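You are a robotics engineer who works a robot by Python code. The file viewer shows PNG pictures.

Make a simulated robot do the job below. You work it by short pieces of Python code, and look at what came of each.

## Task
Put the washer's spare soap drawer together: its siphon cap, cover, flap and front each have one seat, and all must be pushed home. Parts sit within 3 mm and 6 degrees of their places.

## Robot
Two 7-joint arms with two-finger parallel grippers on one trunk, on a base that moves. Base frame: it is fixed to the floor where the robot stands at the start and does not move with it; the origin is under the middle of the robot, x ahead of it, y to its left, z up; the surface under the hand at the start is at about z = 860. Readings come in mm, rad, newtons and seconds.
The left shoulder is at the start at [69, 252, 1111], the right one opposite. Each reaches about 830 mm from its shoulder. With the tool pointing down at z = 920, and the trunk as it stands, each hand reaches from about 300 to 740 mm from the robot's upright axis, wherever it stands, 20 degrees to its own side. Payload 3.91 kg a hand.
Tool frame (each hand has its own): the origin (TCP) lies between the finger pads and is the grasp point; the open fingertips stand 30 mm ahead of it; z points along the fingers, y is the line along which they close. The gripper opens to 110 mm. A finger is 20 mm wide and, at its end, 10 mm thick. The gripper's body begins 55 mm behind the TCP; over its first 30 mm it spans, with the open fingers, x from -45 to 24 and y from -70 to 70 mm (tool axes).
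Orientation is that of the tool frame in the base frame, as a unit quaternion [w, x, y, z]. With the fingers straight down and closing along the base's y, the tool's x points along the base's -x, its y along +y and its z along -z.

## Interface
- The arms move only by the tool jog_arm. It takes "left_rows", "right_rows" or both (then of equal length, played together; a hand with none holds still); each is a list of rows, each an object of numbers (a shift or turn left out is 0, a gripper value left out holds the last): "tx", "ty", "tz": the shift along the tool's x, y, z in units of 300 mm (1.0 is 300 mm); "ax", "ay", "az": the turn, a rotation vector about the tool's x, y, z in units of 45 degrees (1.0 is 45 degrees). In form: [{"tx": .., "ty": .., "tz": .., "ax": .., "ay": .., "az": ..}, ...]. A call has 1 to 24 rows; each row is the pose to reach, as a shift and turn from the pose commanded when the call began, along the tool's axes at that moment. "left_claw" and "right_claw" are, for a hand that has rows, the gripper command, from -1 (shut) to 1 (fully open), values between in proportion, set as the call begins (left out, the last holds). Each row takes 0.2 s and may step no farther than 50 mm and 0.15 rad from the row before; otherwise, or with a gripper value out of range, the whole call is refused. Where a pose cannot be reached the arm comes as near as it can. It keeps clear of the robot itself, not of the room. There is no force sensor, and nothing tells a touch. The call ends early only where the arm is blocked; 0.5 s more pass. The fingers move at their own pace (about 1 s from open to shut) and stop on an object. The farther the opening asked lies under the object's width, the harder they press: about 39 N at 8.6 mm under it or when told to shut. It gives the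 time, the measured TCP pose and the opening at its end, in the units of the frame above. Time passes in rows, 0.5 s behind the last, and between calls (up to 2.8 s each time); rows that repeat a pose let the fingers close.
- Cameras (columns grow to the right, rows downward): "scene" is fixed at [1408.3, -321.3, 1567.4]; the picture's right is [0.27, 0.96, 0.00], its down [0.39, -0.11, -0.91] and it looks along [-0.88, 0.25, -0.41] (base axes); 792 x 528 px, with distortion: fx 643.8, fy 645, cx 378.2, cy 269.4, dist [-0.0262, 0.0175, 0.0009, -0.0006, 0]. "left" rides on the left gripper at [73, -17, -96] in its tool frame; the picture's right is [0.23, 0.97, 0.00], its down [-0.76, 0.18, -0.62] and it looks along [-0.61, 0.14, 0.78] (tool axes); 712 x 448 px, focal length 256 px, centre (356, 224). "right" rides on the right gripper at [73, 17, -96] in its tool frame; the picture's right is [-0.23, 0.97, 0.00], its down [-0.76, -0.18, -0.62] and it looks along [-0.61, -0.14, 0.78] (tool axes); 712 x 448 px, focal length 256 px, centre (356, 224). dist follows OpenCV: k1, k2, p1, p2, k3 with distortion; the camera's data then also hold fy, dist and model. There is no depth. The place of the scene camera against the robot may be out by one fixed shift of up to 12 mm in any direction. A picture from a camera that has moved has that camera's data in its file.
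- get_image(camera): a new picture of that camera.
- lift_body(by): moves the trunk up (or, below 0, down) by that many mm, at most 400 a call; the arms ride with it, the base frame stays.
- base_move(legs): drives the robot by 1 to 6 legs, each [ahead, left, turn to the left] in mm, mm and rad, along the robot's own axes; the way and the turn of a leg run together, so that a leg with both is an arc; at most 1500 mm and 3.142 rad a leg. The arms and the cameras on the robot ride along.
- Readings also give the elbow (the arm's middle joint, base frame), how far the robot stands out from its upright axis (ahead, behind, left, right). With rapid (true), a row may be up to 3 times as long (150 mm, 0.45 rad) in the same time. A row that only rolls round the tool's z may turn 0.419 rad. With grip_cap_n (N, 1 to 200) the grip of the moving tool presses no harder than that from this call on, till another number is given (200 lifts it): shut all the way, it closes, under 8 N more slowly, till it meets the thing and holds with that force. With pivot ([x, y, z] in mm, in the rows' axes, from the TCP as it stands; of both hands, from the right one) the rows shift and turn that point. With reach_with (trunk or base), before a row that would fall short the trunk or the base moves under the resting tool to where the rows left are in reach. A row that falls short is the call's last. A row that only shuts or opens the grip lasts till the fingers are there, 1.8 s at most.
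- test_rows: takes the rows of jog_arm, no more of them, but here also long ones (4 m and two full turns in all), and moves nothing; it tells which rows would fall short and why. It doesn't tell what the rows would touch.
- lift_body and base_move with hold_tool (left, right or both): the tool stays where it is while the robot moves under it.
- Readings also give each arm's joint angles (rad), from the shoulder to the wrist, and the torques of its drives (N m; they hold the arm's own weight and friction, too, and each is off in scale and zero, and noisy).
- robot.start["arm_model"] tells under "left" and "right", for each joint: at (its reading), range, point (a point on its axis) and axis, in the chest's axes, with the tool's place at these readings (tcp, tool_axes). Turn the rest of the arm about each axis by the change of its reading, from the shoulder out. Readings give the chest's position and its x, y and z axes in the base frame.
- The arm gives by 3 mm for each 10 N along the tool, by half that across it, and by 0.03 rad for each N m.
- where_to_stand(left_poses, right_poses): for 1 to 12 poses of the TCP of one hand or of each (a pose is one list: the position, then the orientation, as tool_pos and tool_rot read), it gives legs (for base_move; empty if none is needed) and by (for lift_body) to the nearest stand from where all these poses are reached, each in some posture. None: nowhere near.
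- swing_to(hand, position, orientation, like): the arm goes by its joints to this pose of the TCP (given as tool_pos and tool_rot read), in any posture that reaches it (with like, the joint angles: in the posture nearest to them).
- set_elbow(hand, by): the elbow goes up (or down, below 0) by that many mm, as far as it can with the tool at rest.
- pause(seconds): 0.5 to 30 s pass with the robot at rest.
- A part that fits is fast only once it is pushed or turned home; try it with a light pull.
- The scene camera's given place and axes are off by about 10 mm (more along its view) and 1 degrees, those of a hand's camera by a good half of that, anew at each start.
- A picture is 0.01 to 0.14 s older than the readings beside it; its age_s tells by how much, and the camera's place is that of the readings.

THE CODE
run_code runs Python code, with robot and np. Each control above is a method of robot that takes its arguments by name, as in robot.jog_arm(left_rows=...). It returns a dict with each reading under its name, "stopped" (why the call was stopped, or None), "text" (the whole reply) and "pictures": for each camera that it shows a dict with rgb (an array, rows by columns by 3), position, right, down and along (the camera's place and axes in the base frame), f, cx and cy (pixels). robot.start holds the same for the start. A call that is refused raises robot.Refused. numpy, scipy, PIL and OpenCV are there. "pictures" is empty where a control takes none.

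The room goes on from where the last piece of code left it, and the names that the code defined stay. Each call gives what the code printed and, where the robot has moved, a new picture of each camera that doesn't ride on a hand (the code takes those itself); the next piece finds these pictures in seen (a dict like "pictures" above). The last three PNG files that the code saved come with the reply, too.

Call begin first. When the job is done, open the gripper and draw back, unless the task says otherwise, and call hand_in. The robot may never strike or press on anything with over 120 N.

Request:
begin()

```text
The code runs in /workdir/runs/start0.
time_s: 0.0
left_tool_pos: [337.5, 139.5, 1115.6]
left_tool_rot: [0.001, 0.0, 1.0, -0.001]
left_grip_width: 109.9
left_joint angles: [2.435, 0.667, -1.274, 2.18, 2.114, -1.81, 1.623]
left_joint torques: [12.07, -2.32, 6.53, -3.56, -0.17, -0.17, -0.06]
left_elbow: [327.8, 435.7, 1218.4]
right_tool_pos: [405.0, -153.6, 1139.0]
right_tool_rot: [-0.001, 0.0, 1.0, 0.001]
right_grip_width: 109.9
right_joint angles: [2.304, 0.613, -1.136, 1.937, -1.161, 2.011, -1.681]
right_joint torques: [15.9, -1.2, 7.34, -1.96, -0.02, 0.04, -0.14]
right_elbow: [345.7, -422.9, 1185.2]
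trunk travel left (down, up): [-375.0, 139.0]
robot x, y, heading: [0.3, -2.2, 0.002]
stands out: [454.0, 300.0, 506.0, 494.0]
chest position: [51.7, 0.8, 1121.5]
chest axes: [[0.8749, 0.0, -0.4843], [0.0, 1.0, 0.0], [0.4843, 0.0, 0.8749]]
at 0 s; pictures: scene
```

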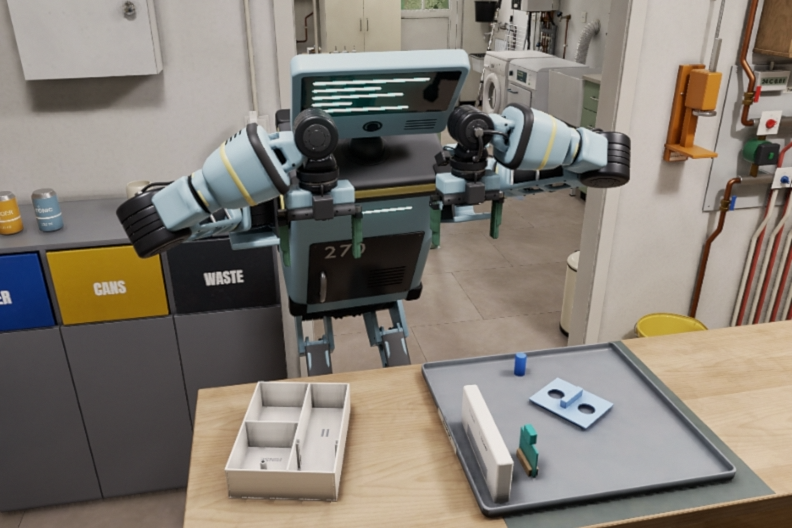

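```python
import numpy as np, cv2
from PIL import Image
print(robot.start.keys())
for k,v in robot.start.items():
    if k not in ('pictures','text'): print(k, v)
for k,v in robot.start['pictures'].items():
    print(k,{a:b for a,b in v.items() if a!='rgb'})
def save(p,name,scale=1,crop=None):
    im=p['rgb'] if isinstance(p,dict) else p
    if crop: im=im[crop[1]:crop[3],crop[0]:crop[2]]
    im=cv2.resize(np.ascontiguousarray(im),None,fx=scale,fy=scale,interpolation=cv2.INTER_CUBIC)
    Image.fromarray(im).save(name)
l=robot.get_image(camera='left'); r=robot.get_image(camera='right')
print(l.keys()); print({a:b for a,b in l['pictures']['left'].items() if a!='rgb'})
save(l['pictures']['left'],'l.png',2); save(r['pictures']['right'],'r.png',2)
save(robot.start['pictures']['scene'],'s.png',3,(200,320,760,528))
```

```text
dict_keys(['stopped', 'text', 'time_s', 'left_tool_pos', 'left_tool_rot', 'left_grip_width', 'left_joint angles', 'left_joint torques', 'left_elbow', 'right_tool_pos', 'right_tool_rot', 'right_grip_width', 'right_joint angles', 'right_joint torques', 'right_elbow', 'trunk travel left (down, up)', 'robot x, y, heading', 'stands out', 'chest position', 'chest axes', 'pictures', 'arm_model'])
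stopped None
time_s 0.0
left_tool_pos [337.5, 139.5, 1115.6]
left_tool_rot [0.001, 0.0, 1.0, -0.001]
left_grip_width 109.9
left_joint angles [2.435, 0.667, -1.274, 2.18, 2.114, -1.81, 1.623]
left_joint torques [12.07, -2.32, 6.53, -3.56, -0.17, -0.17, -0.06]
left_elbow [327.8, 435.7, 1218.4]
right_tool_pos [405.0, -153.6, 1139.0]
right_tool_rot [-0.001, 0.0, 1.0, 0.001]
right_grip_width 109.9
right_joint angles [2.304, 0.613, -1.136, 1.937, -1.161, 2.011, -1.681]
right_joint torques [15.9, -1.2, 7.34, -1.96, -0.02, 0.04, -0.14]
right_elbow [345.7, -422.9, 1185.2]
trunk travel left (down, up) [-375.0, 139.0]
robot x, y, heading [0.3, -2.2, 0.002]
stands out [454.0, 300.0, 506.0, 494.0]
chest position [51.7, 0.8, 1121.5]
chest axes [[0.8749, 0.0, -0.4843], [0.0, 1.0, 0.0], [0.4843, 0.0, 0.8749]]
arm_model {'left': {'at': [2.43386, 0.66724, -1.27357, 2.17974, 2.1129, -1.81078, 1.62263], 'range': [[-1.15192, 2.96706], [-0.40143, 2.56563], [-2.56563, 2.56563], [0.03491, 2.51327], [-2.86234, 2.86234], [-2.00713, 2.00713], [-3.00197, 3.00197]], 'point': [[20.0, 182.0, 0.0], [20.0, 252.0, 0.0], [71.0, 313.8, 59.6], [194.8, 435.4, 217.8], [194.5, 342.4, 261.6], [161.2, 139.8, 299.9], [187.9, 139.8, 251.8]], 'axis': [[0.0, -1.0, 0.0], [-0.7599, 0.0, 0.6501], [-0.5106, -0.6189, -0.5969], [0.8444, -0.2301, -0.4838], [0.1592, 0.97, -0.1836], [-0.8738, 0.0519, -0.4835], [-0.4841, 0.0, 0.875]], 'slides': [False, False, False, False, False, False, False], 'tcp': [253.2, 139.8, 133.7], 'tool_axes': [[-0.875, 0.0002, -0.4841], [0.0001, 1.0, 0.0001], [0.4841, 0.0, -0.875]]}, 'right': {'at': [2.30331, 0.61279, -1.13638, 1.93679, -1.16047, 2.00992, -1.6804], 'range': [[-1.15192, 2.96706], [-0.40143, 2.56563], [-2.56563, 2.56563], [0.03491, 2.51327], [-2.86234, 2.86234], [-2.00713, 2.00713],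 [-3.00197, 3.00197]], 'point': [[20.0, -182.0, 0.0], [20.0, -252.0, 0.0], [80.7, -309.4, 54.6], [225.6, -421.1, 201.9], [232.2, -340.9, 265.8], [207.5, -153.2, 354.0], [234.1, -153.1, 305.9]], 'axis': [[0.0, -1.0, 0.0], [0.6687, 0.0, -0.7435], [0.6083, -0.5751, 0.5471], [-0.7865, -0.3443, 0.5126], [-0.1183, 0.8988, 0.4221], [-0.8695, 0.1115, -0.4811], [0.4843, 0.0016, -0.8749]], 'slides': [False, False, False, False, False, False, False], 'tcp': [299.5, -152.9, 187.8], 'tool_axes': [[-0.8749, 0.0021, -0.4843], [0.001, 1.0, 0.0024], [0.4843, 0.0016, -0.8749]]}}
scene {'position': array([1408.3, -321.3, 1567.4]), 'right': array([0.2721, 0.9623, 0.    ]), 'down': array([ 0.3933, -0.1112, -0.9127]), 'along': array([-0.8782,  0.2483, -0.4087]), 'f': 643.8, 'cx': 378.2, 'cy': 269.4, 'fy': 645.0, 'dist': array([-0.0262,  0.0175,  0.0009, -0.0006,  0.    ]), 'model': 'radial', 'age_s': 0.078}
right {'position': array([ 332.3, -136.2, 1235.1]), 'right': array([0.2292, 0.9734, 0.0034]), 'down': array([ 0.7613, -0.1815,  0.6224]), 'along': array([ 0.6064, -0.1401, -0.7827]), 'f': 256.3, 'cx': 356.0, 'cy': 224.0, 'age_s': 0.021}
left {'position': array([ 265.5,  121.3, 1211.2]), 'right': array([-2.270e-01,  9.739e-01,  3.000e-04]), 'down': array([0.761 , 0.1771, 0.6242]), 'along': array([ 0.6078,  0.1419, -0.7814]), 'f': 256.3, 'cx': 356.0, 'cy': 224.0, 'age_s': 0.014}
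dict_keys(['stopped', 'text', 'taken', 'pictures'])
{'position': array([ 265.5,  121.3, 1211.2]), 'right': array([-2.270e-01,  9.739e-01,  3.000e-04]), 'down': array([0.761 , 0.1771, 0.6242]), 'along': array([ 0.6078,  0.1419, -0.7814]), 'f': 256.3, 'cx': 356.0, 'cy': 224.0, 'age_s': 0.014}
at 0 s; pictures: l.png, r.png, s.png
```

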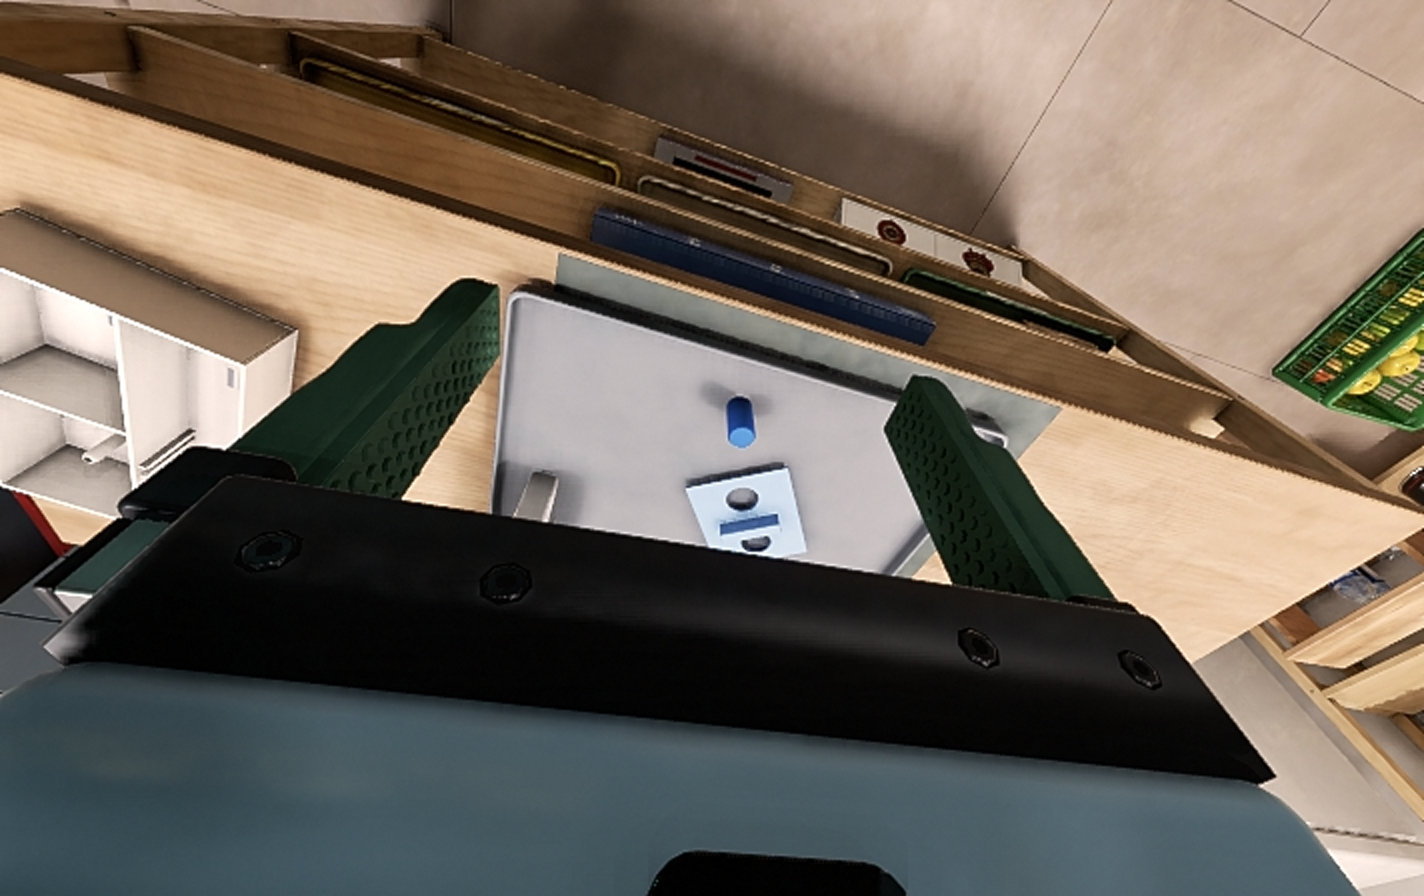

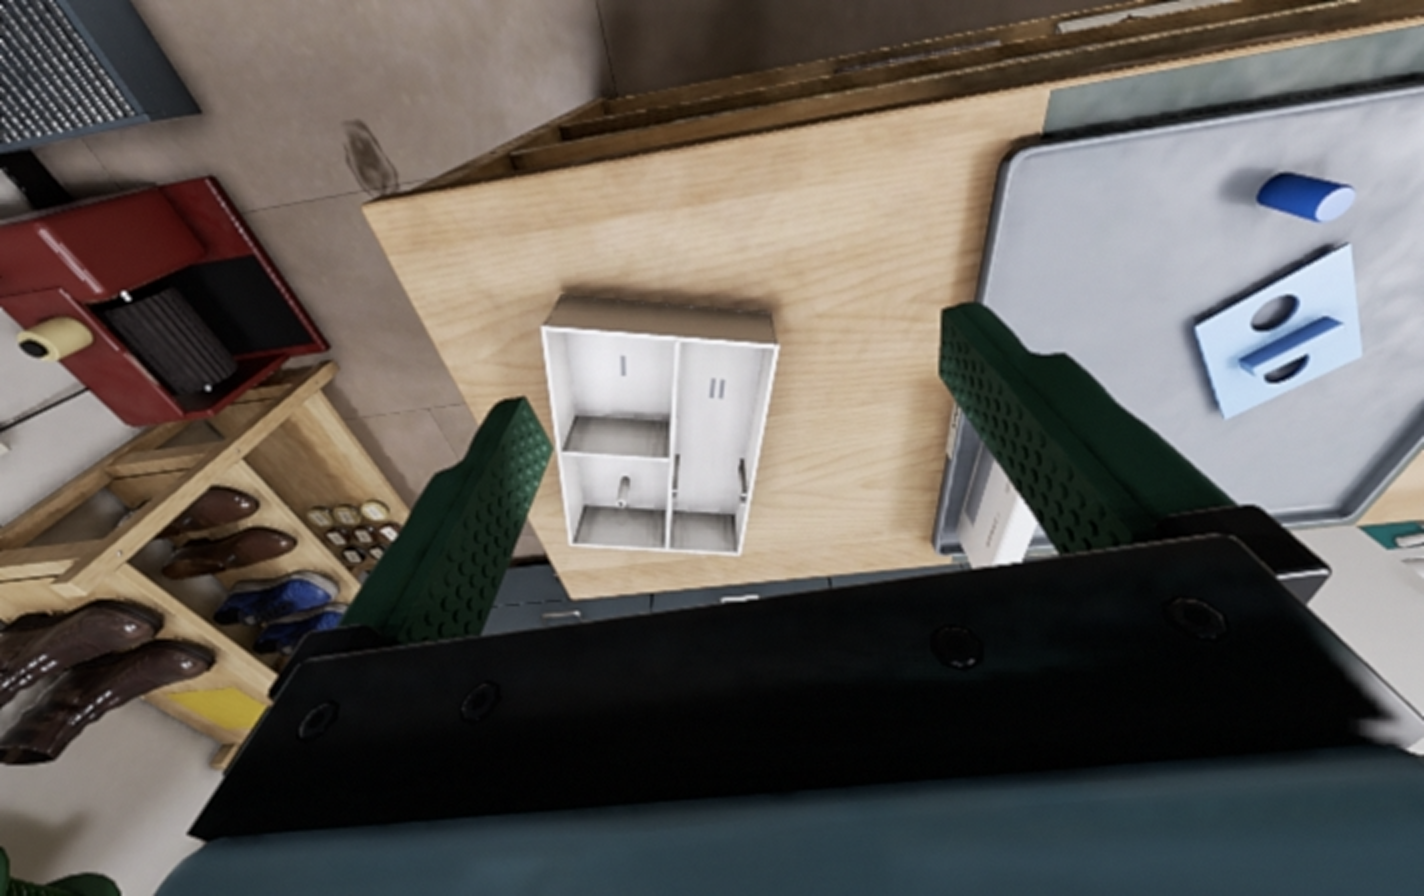

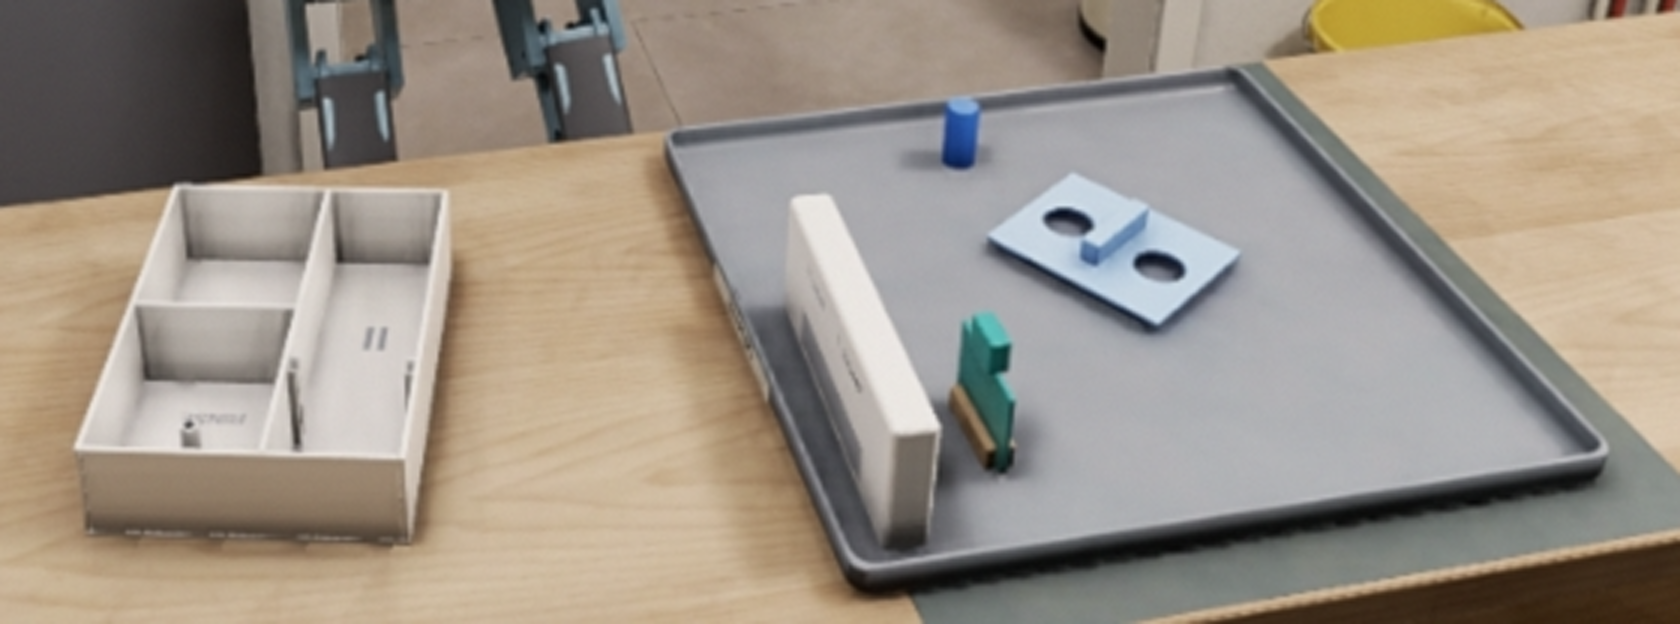

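```python
from scipy.spatial.transform import Rotation as Rot
import json, pickle
def q2R(q): return Rot.from_quat([q[1],q[2],q[3],q[0]]).as_matrix()
def R2q(R):
    q=Rot.from_matrix(R).as_quat(); return [float(q[3]),float(q[0]),float(q[1]),float(q[2])]
def ray(p,u,v):
    fx=p['f']; fy=p.get('fy',fx)
    if 'dist' in p:
        K=np.array([[fx,0,p['cx']],[0,fy,p['cy']],[0,0,1.]])
        x,y=cv2.undistortPoints(np.array([[[u,v]]],float),K,np.array(p['dist'],float))[0,0]
    else: x,y=(u-p['cx'])/fx,(v-p['cy'])/fy
    d=x*np.array(p['right'])+y*np.array(p['down'])+np.array(p['along'])
    return np.array(p['position'],float),d/np.linalg.norm(d)
def onz(p,u,v,z):
    o,d=ray(p,u,v); return o+d*(z-o[2])/d[2]
def proj(p,X):
    X=np.atleast_2d(np.array(X,float))-np.array(p['position'])
    c=np.stack([X@p['right'],X@p['down'],X@p['along']],1)
    x=c[:,0]/c[:,2]; y=c[:,1]/c[:,2]
    if 'dist' in p:
        k1,k2,p1,p2,k3=p['dist']; r2=x*x+y*y; g=1+k1*r2+k2*r2**2+k3*r2**3
        x,y=x*g+2*p1*x*y+p2*(r2+2*x*x), y*g+p1*(r2+2*y*y)+2*p2*x*y
    return np.stack([p['f']*x+p['cx'],p.get('fy',p['f'])*y+p['cy']],1)
def tri(obs):
    A=np.zeros((3,3));b=np.zeros(3);rs=[]
    for p,u,v in obs:
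        o,d=ray(p,u,v); M=np.eye(3)-np.outer(d,d); A+=M;b+=M@o; rs.append((o,M))
    X=np.linalg.solve(A,b)
    return X,[round(float(np.linalg.norm(M@(X-o))),2) for o,M in rs]
np.set_printoptions(precision=2,suppress=True,linewidth=160)
S0=robot.start['pictures']['scene']; L0=l['pictures']['left']; R0=r['pictures']['right']
def s3(u,v): return (S0,200+u/3-1/3,320+v/3-1/3)
def r2(u,v): return (R0,u/2-.25,v/2-.25)
def l2(u,v): return (L0,u/2-.25,v/2-.25)
print('near right',tri([s3(178,185),r2(544,326)]))
print('near left',tri([s3(448,191),r2(778,346),l2(297,331)]))
print('far right',tri([s3(77,448),r2(570,545)]))
print('far left',tri([s3(412,459),r2(741,554)]))
print('cap top',tri([s3(962,104),r2(1335,203),l2(741,436)]))
print('cover c',tri([s3(1073,174),l2(686,485),r2(1196,325)]))
print('cover c',tri([s3(1073,174),l2(787,467),r2(1349,245)]))
print('cover c',tri([s3(988,239),l2(686,485),r2(1196,325)]))
for nm,uv in dict(tablecorner=(197,390),tablefar=(186,527)).items(): print(nm,onz(S0,*uv,860))
for nm,uv in dict(frontnear=(810,200),frontfar=(915,430)).items(): print(nm,onz(*s3(*uv),940))
for nm,uv in dict(frontbase=(905,545),flapbase=(1003,472)).items(): print(nm,onz(*s3(*uv),865))
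```

```text
near right (array([ 445.44, -267.46,  934.07]), [3.08, 3.08])
near left (array([ 483.08, -116.49,  916.6 ]), [8.31, 21.03, 19.9])
far right (array([ 647.95, -337.9 ,  928.23]), [2.78, 2.78])
far left (array([ 698.55, -188.16,  927.21]), [6.18, 6.18])
cap top (array([483.66, 202.02, 921.01]), [17.22, 6.58, 11.77])
cover c (array([570.05, 193.  , 903.28]), [56.75, 31.42, 26.94])
cover c (array([531.01, 257.13, 888.47]), [17.45, 12.7, 5.72])
cover c (array([571.48, 177.81, 886.66]), [16.0, 12.07, 4.96])
tablecorner [ 332.74 -374.84  860.  ]
tablefar [ 675.82 -398.64  860.  ]
frontnear [569.19  77.47 940.  ]
frontfar [759.85  50.08 940.  ]
frontbase [757.12  52.77 865.  ]
flapbase [724.13 124.28 865.  ]
at 0 s; pictures: none, as the robot has not moved
```

```python
import time
ST={'last':robot.start}
CMD={}
def upd(res):
    ST['last']=res; return res
def meas(h,res=None):
    res=res or ST['last']
    return np.array(res[h+'_tool_pos'],float), q2R(res[h+'_tool_rot'])
for h in ('left','right'): CMD[h]=meas(h)
def mkrows(h,poses):
    p0,R0_=CMD[h]; rows=[]
    for p,R in poses:
        t=R0_.T@(np.array(p)-p0)/300; a=Rot.from_matrix(R0_.T@R).as_rotvec()/(np.pi/4)
        rows.append(dict(tx=float(t[0]),ty=float(t[1]),tz=float(t[2]),ax=float(a[0]),ay=float(a[1]),az=float(a[2])))
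    return rows
def interp(p0,R0_,p1,R1,step=35,astep=0.12,nmin=1):
    rv=Rot.from_matrix(R0_.T@R1).as_rotvec()
    n=int(max(nmin,np.ceil(np.linalg.norm(p1-p0)/step),np.ceil(np.linalg.norm(rv)/astep)))
    return [(p0+(p1-p0)*i/n, R0_@Rot.from_rotvec(rv*i/n).as_matrix()) for i in range(1,n+1)]
def play(h,poses,claw=None,verbose=True,**kw):
    res=None
    for i in range(0,len(poses),24):
        ch=poses[i:i+24]
        a={h+'_rows':mkrows(h,ch)}
        if claw is not None: a[h+'_claw']=float(claw)
        res=upd(robot.jog_arm(**a,**kw))
        if res['stopped']:
            print('STOPPED',res['stopped']); print(res['text']); CMD[h]=meas(h); return res
        CMD[h]=ch[-1]
    p,R=meas(h)
    if verbose: print(h,'at',p,'err',p-CMD[h][0],'rot err deg',np.degrees(Rot.from_matrix(R@CMD[h][1].T).as_rotvec()),'grip',res[h+'_grip_width'])
    return res
def goto(h,p=None,R=None,claw=None,step=35,astep=0.12,hold=0,**kw):
    p0,R0_=CMD[h]
    p=p0 if p is None else np.array(p,float); R=R0_ if R is None else R
    poses=interp(p0,R0_,p,R,step,astep)+[(p,R)]*hold
    return play(h,poses,claw,**kw)
RD=np.array([[-1.,0,0],[0,1,0],[0,0,-1]])
def Rz(d): return Rot.from_euler('z',d,degrees=True).as_matrix()
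def Ry(d): return Rot.from_euler('y',d,degrees=True).as_matrix()
def Rx(d): return Rot.from_euler('x',d,degrees=True).as_matrix()
def down(yaw=0,pitch=0,roll=0): return Rz(yaw)@Ry(pitch)@Rx(roll)@RD
PICS=[]
def snap(h,tag=''):
    g=robot.get_image(camera=h); p=g['pictures'][h]
    p['cam']=h; p['tag']=tag; p['id']=len(PICS)
    if h!='scene': p['tool']=meas(h); p['grip']=ST['last'][h+'_grip_width']
    PICS.append(p); return p
def test(h,p,R):
    p0,R0_=CMD[h]
    rows=mkrows(h,interp(p0,R0_,np.array(p,float),R,100,0.3))
    return robot.test_rows(**{h+'_rows':rows})['text']
snap('left');snap('right');snap('scene')
res=goto('right',[500,-215,1030],down(-19))
print(res['text'])
p=snap('right'); save(p,'r.png',2); print({a:b for a,b in p.items() if a!='rgb'})
```

```text
right at [ 498.2 -212.2 1031.2] err [-1.8  2.8  1.2] rot err deg [-0.13 -0.09 -0.11] grip 109.9
time_s: 1.6
left_tool_pos: [337.3, 139.5, 1115.7]
left_tool_rot: [0.001, 0.0, 1.0, -0.001]
left_grip_width: 109.9
left_joint angles: [2.433, 0.667, -1.274, 2.18, 2.112, -1.81, 1.623]
left_joint torques: [11.97, -1.96, 6.52, -3.38, -0.14, -0.17, -0.06]
left_elbow: [327.8, 435.7, 1218.4]
right_tool_pos: [498.2, -212.2, 1031.2]
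right_tool_rot: [0.001, 0.166, 0.986, -0.001]
right_grip_width: 109.9
right_joint angles: [2.302, 0.766, -1.538, 1.799, -1.368, 1.717, -1.756]
right_joint torques: [17.52, -1.47, 8.78, -0.78, -0.06, 0.01, -0.08]
right_elbow: [322.8, -461.0, 1171.6]
right joints allow a turn about the tool's z of: [4.887, -1.222]
trunk travel left (down, up): [-375.0, 139.0]
robot x, y, heading: [0.3, -2.2, 0.002]
stands out: [549.0, 300.0, 506.0, 528.0]
chest position: [51.5, 0.9, 1121.9]
chest axes: [[0.8752, 0.0, -0.4838], [0.0, 1.0, -0.0001], [0.4838, 0.0, 0.8752]]
{'position': array([ 437. , -173. , 1128.5]), 'right': array([ 0.53,  0.85, -0.  ]), 'down': array([ 0.66, -0.42,  0.62]), 'along': array([ 0.53, -0.33, -0.78]), 'f': 256.3, 'cx': 356.0, 'cy': 224.0, 'age_s': 0.037, 'cam': 'right', 'tag': '', 'id': 3, 'tool': (array([ 498.2, -212.2, 1031.2]), array([[-0.94,  0.33,  0.  ],
       [ 0.33,  0.94, -0.  ],
       [-0.  , -0.  , -1.  ]])), 'grip': 109.9}
at 2 s; pictures: scene, r.png
```

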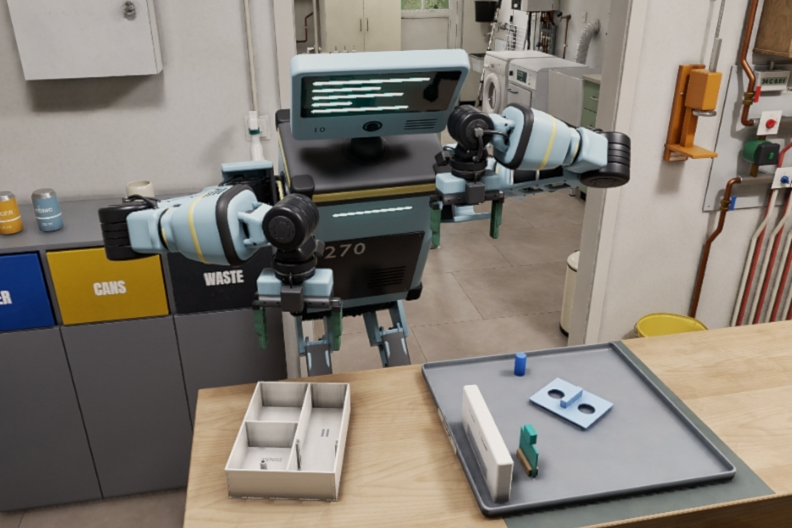

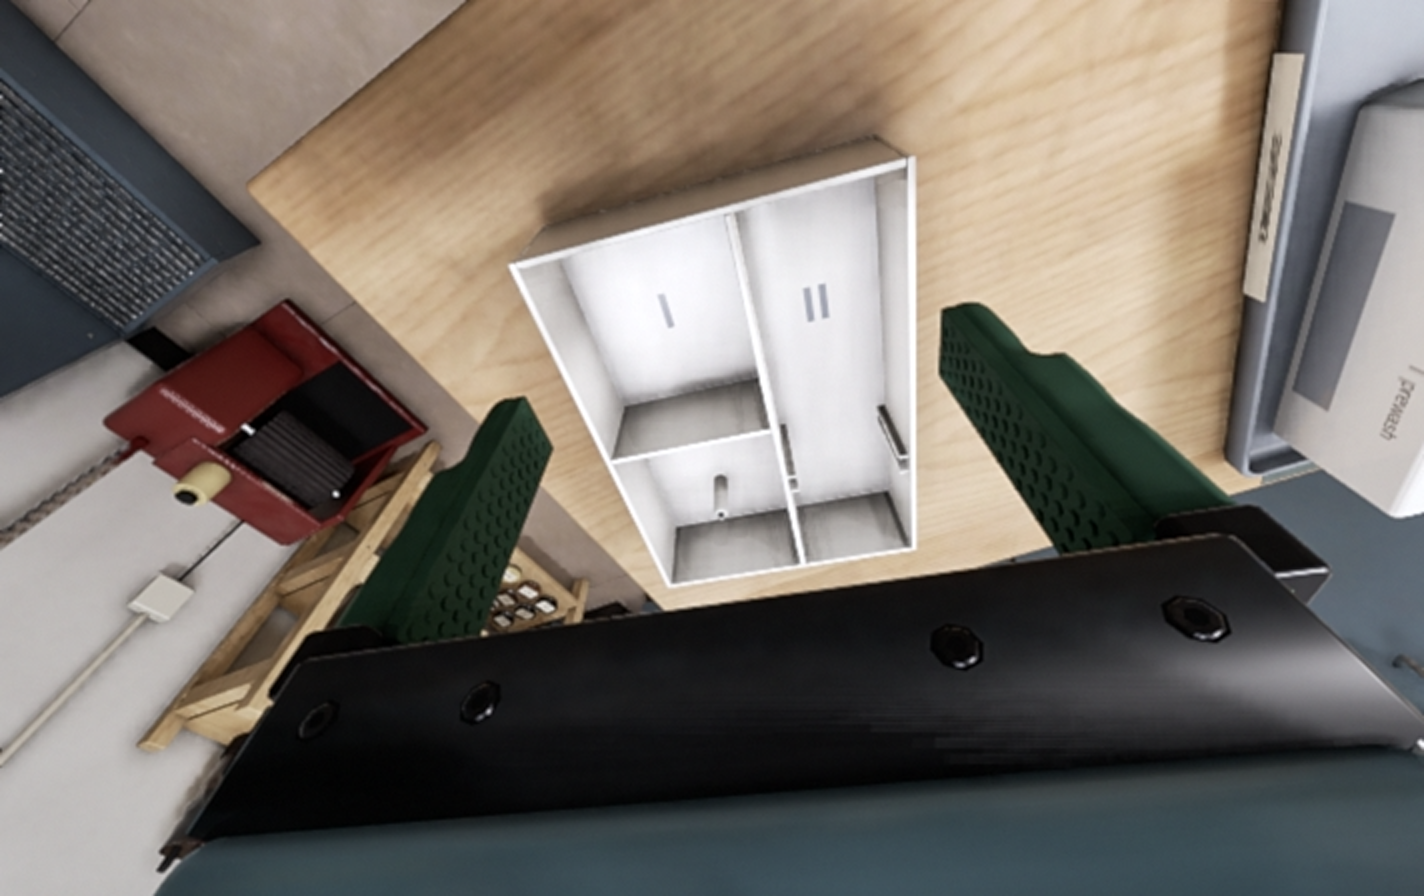

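```python
res=goto('right',[590,-255,1000],down(-19),hold=2)
p=snap('right'); save(p,'r1.png',3,(130,0,600,300))
res=goto('right',[660,-280,1000],down(-19),hold=2)
p=snap('right'); save(p,'r2.png',3,(130,0,600,300))
```

```text
right at [ 589.  -254.2 1000.4] err [-1.   0.8  0.4] rot err deg [-0.13 -0.09 -0.11] grip 109.9
right at [ 657.4 -282.2  999.9] err [-2.6 -2.2 -0.1] rot err deg [-0.13 -0.09 -0.11] grip 109.9
at 4 s; pictures: scene, r1.png, r2.png
```

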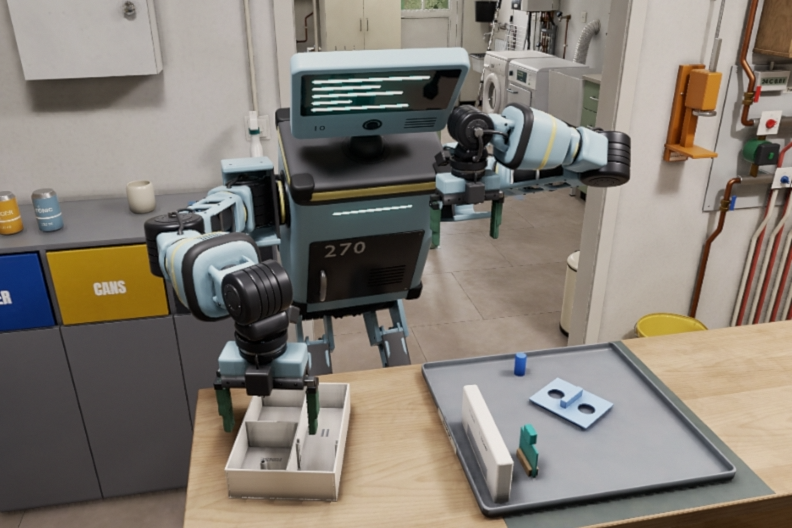

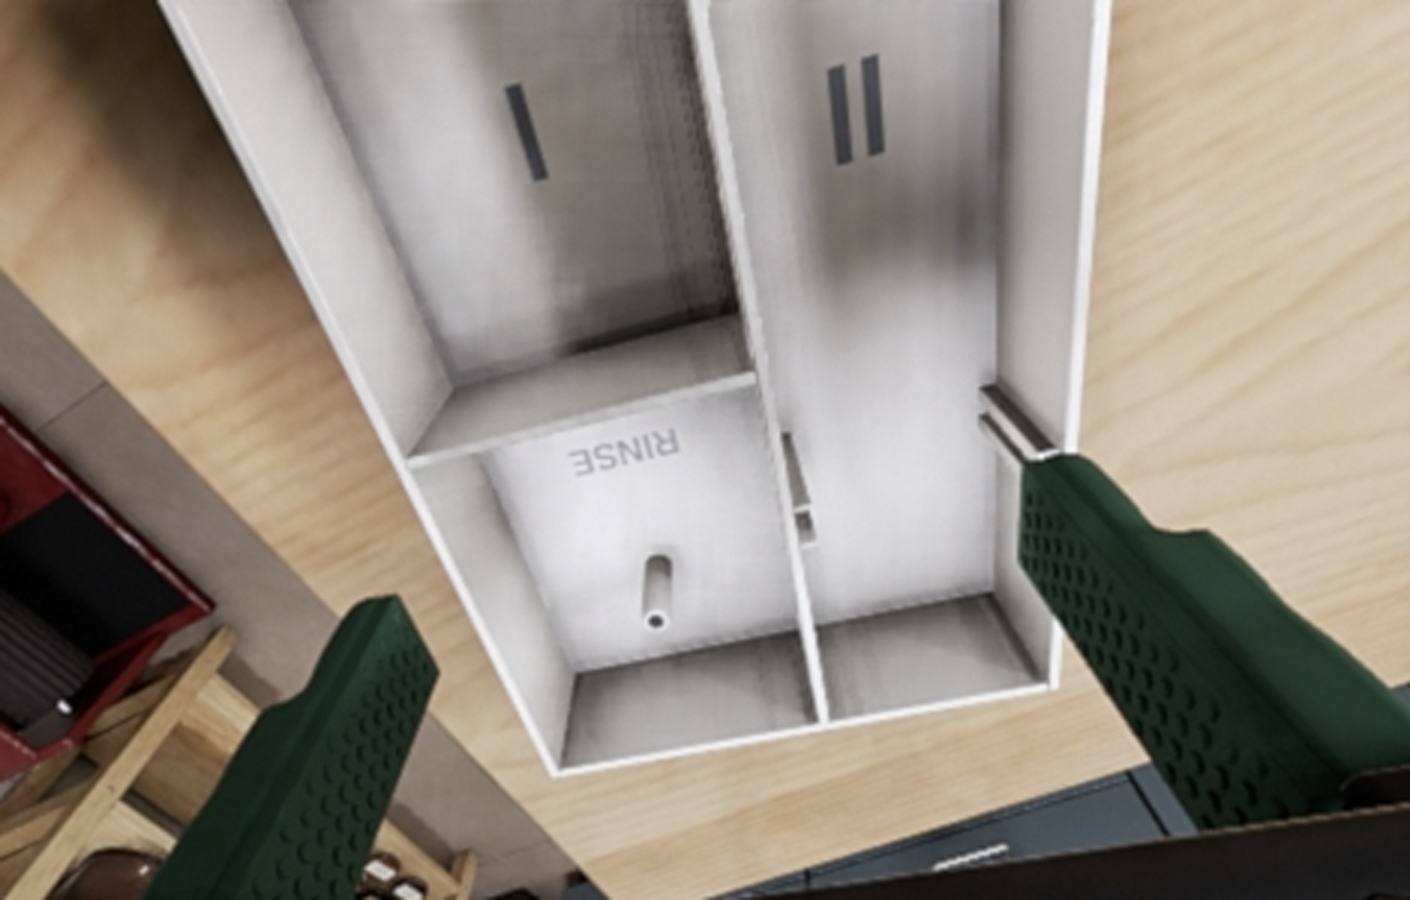

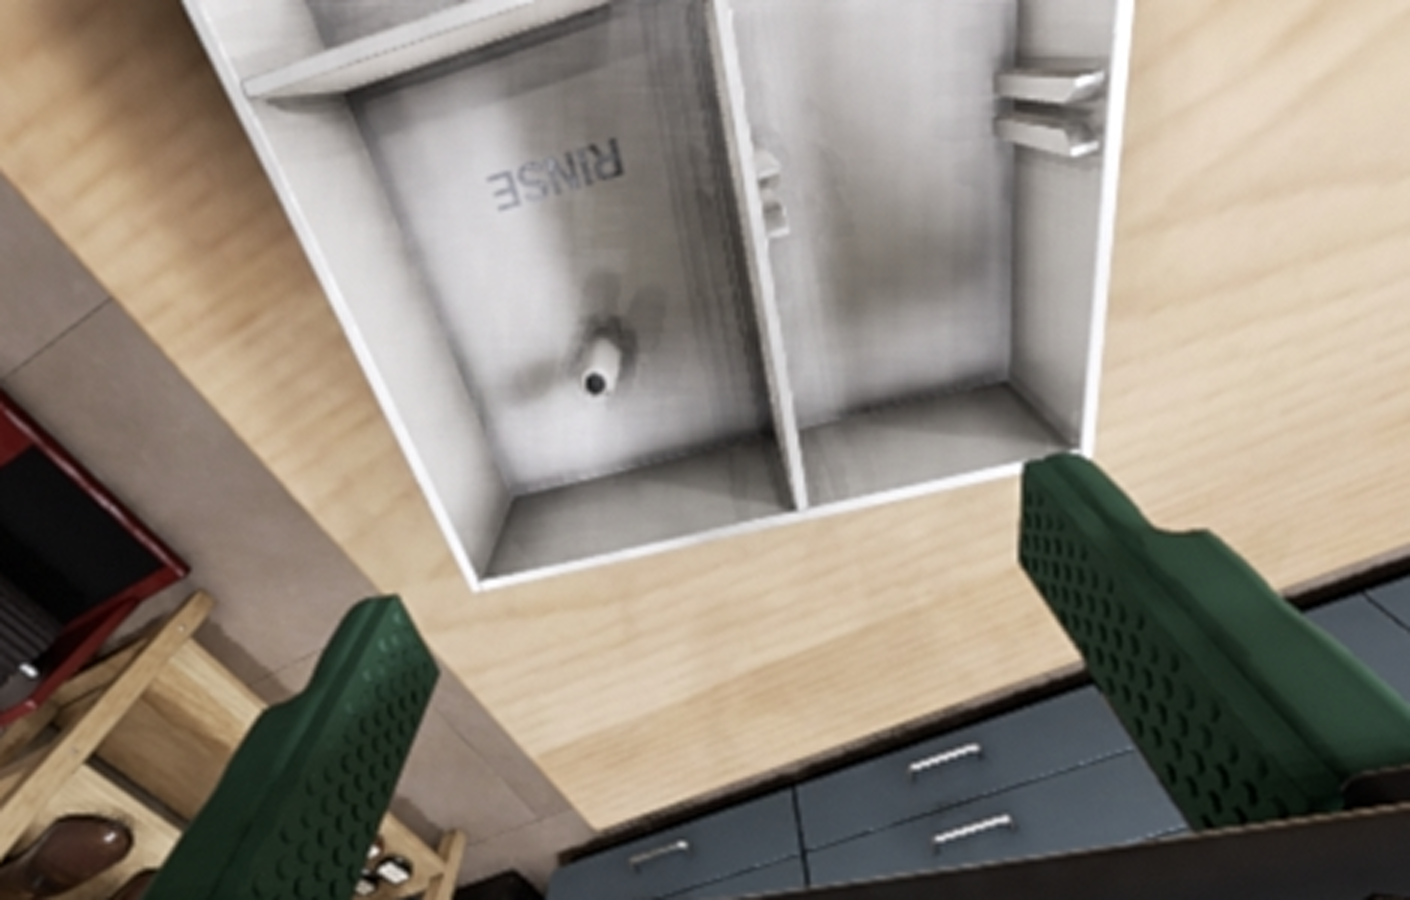

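```python
res=upd(robot.pause(seconds=1)); print(meas('right')[0])
res=goto('right',[400,-185,1000],down(-19),hold=2)
p=snap('right'); save(p,'r1.png',3,(130,0,600,300))
res=goto('left',[560,180,1030],down(0),hold=2)
p=snap('left'); save(p,'l1.png',3,(110,0,580,300))
```

```text
[ 657.4 -282.   999.9]
right at [ 399.5 -182.5  998.9] err [-0.5  2.5 -1.1] rot err deg [-0.15 -0.21 -0.11] grip 109.9
left at [ 558.7  181.5 1029. ] err [-1.3  1.5 -1. ] rot err deg [-0.11  0.    0.  ] grip 109.9
at 9 s; pictures: scene, r1.png, l1.png
```

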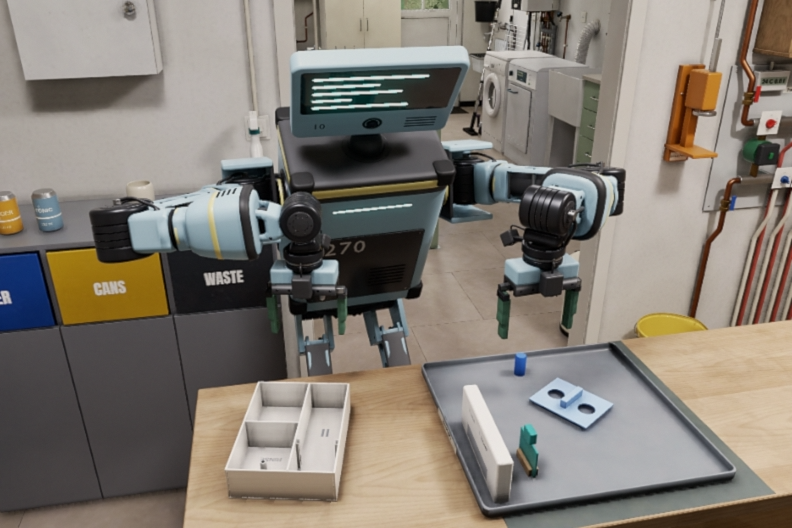

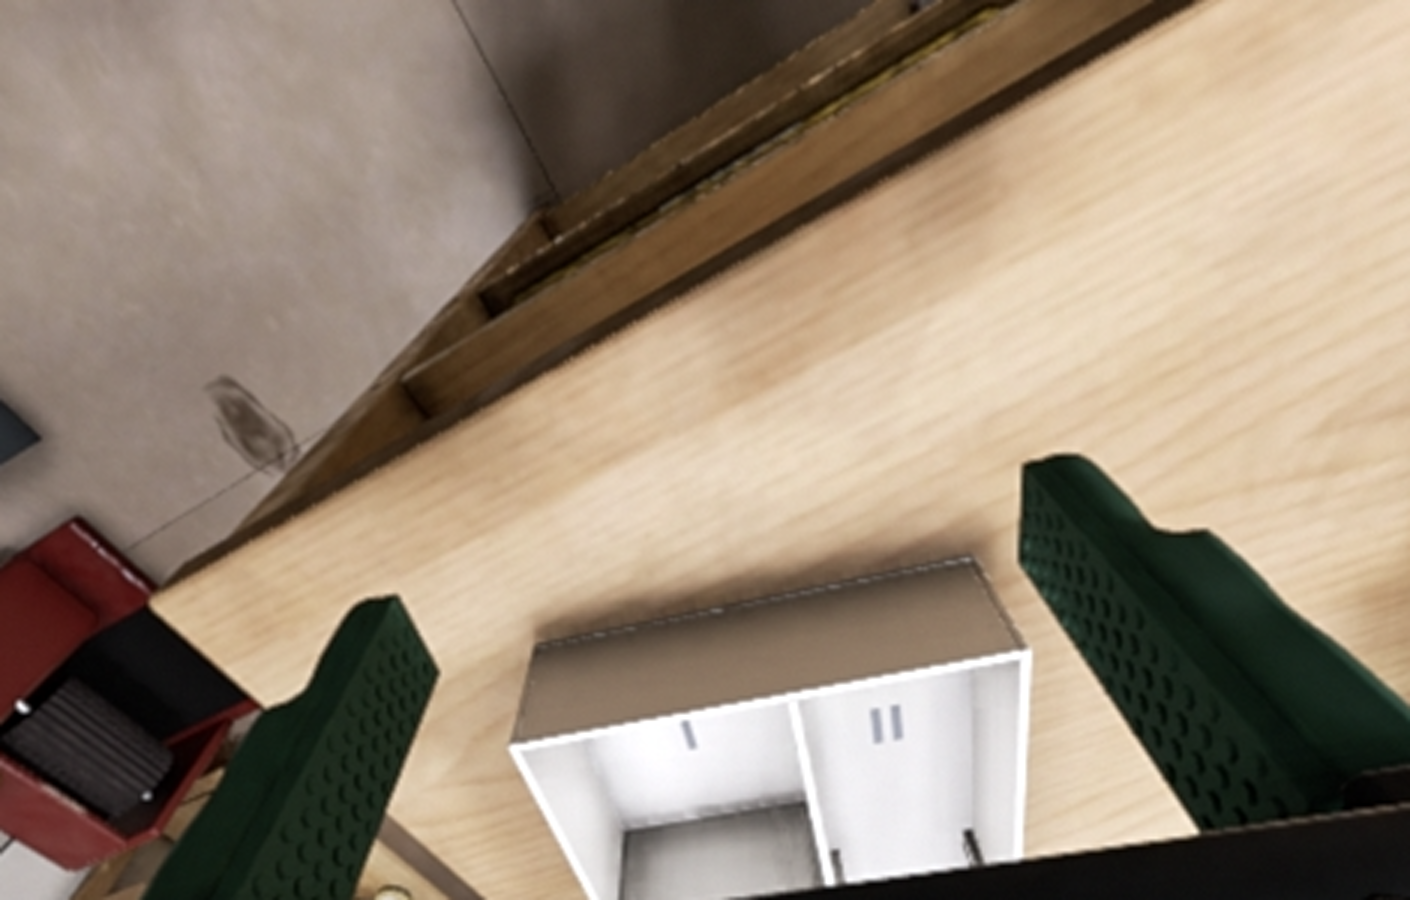

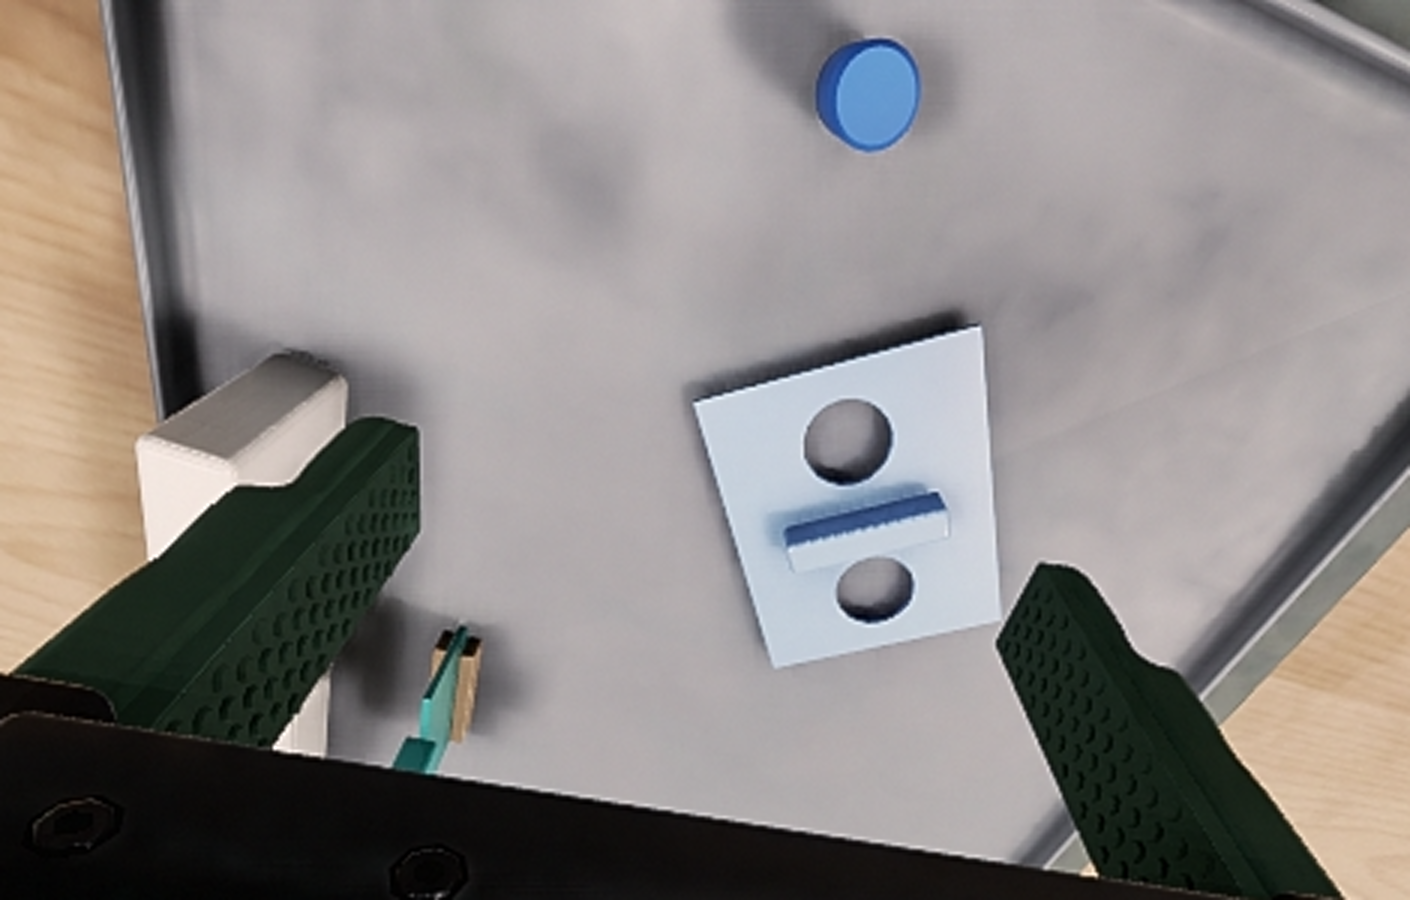

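```python
print(ST['last']['text'])
print(test('left',[640,200,1010],down(-80)))
print(test('left',[640,200,1010],down(-60)))
```

```text
time_s: 9.1
left_tool_pos: [558.7, 181.5, 1029.0]
left_tool_rot: [0.0, 0.0, 1.0, -0.001]
left_grip_width: 109.9
left_joint angles: [2.232, 0.581, -1.506, 1.513, 1.7, -1.733, 0.946]
left_joint torques: [18.01, -0.94, 8.49, -0.71, -0.25, -0.06, -0.03]
left_elbow: [357.9, 408.8, 1162.6]
right_tool_pos: [400.4, -184.3, 999.7]
right_tool_rot: [0.002, 0.166, 0.986, -0.001]
right_grip_width: 109.9
right_joint angles: [2.262, 0.833, -1.539, 2.196, -1.367, 1.635, -1.436]
right_joint torques: [14.5, -1.34, 7.4, -1.09, 0.01, 0.0, -0.12]
right_elbow: [309.8, -480.2, 1163.5]
left joints allow a turn about the tool's z of: [3.84, -2.094]
trunk travel left (down, up): [-381.0, 133.0]
robot x, y, heading: [0.3, -2.2, 0.002]
stands out: [611.0, 298.0, 479.0, 542.0]
chest position: [49.7, 1.6, 1125.6]
chest axes: [[0.8784, 0.0, -0.478], [0.0, 1.0, 0.0], [0.478, 0.0, 0.8784]]
every row is in reach
every row is in reach
at 9 s; pictures: scene
```

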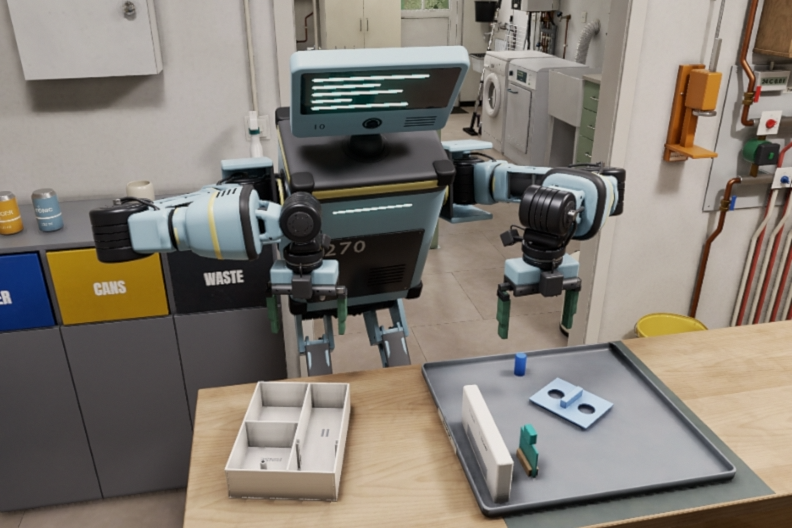

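```python
res=goto('left',[640,170,1010],down(-85),hold=2)
p=snap('left'); save(p,'l1.png',3,(110,0,580,300))
res=goto('left',[660,120,1010],down(-85),hold=2)
p=snap('left'); save(p,'l2.png',3,(110,0,580,300))
print(res['text'])
```

```text
left at [ 638.9  170.5 1008.2] err [-1.1  0.5 -1.8] rot err deg [ 0.24  0.09 -0.06] grip 109.9
left at [ 659.2  119.2 1008.4] err [-0.8 -0.8 -1.6] rot err deg [0.24 0.09 0.27] grip 109.9
time_s: 13.2
left_tool_pos: [659.2, 119.2, 1008.4]
left_tool_rot: [-0.002, 0.674, 0.739, 0.001]
left_grip_width: 109.9
left_joint angles: [2.161, 0.166, -1.482, 0.808, 1.564, -1.716, -0.834]
left_joint torques: [20.87, -0.67, 5.59, 0.33, -0.24, -0.11, -0.03]
left_elbow: [398.8, 276.7, 1155.9]
right_tool_pos: [400.6, -183.9, 999.6]
right_tool_rot: [0.002, 0.166, 0.986, -0.001]
right_grip_width: 109.9
right_joint angles: [2.25, 0.833, -1.546, 2.196, -1.377, 1.628, -1.438]
right_joint torques: [14.26, -1.33, 7.94, -1.28, -0.01, 0.03, -0.12]
right_elbow: [310.7, -478.7, 1164.1]
left joints allow a turn about the tool's z of: [2.094, -3.84]
trunk travel left (down, up): [-381.0, 133.0]
robot x, y, heading: [0.3, -2.1, 0.002]
stands out: [730.0, 297.0, 349.0, 542.0]
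chest position: [50.0, 0.8, 1129.3]
chest axes: [[0.8811, -0.0001, -0.4729], [-0.0001, 1.0, -0.0004], [0.4729, 0.0004, 0.8811]]
at 13 s; pictures: scene, l1.png, l2.png
```

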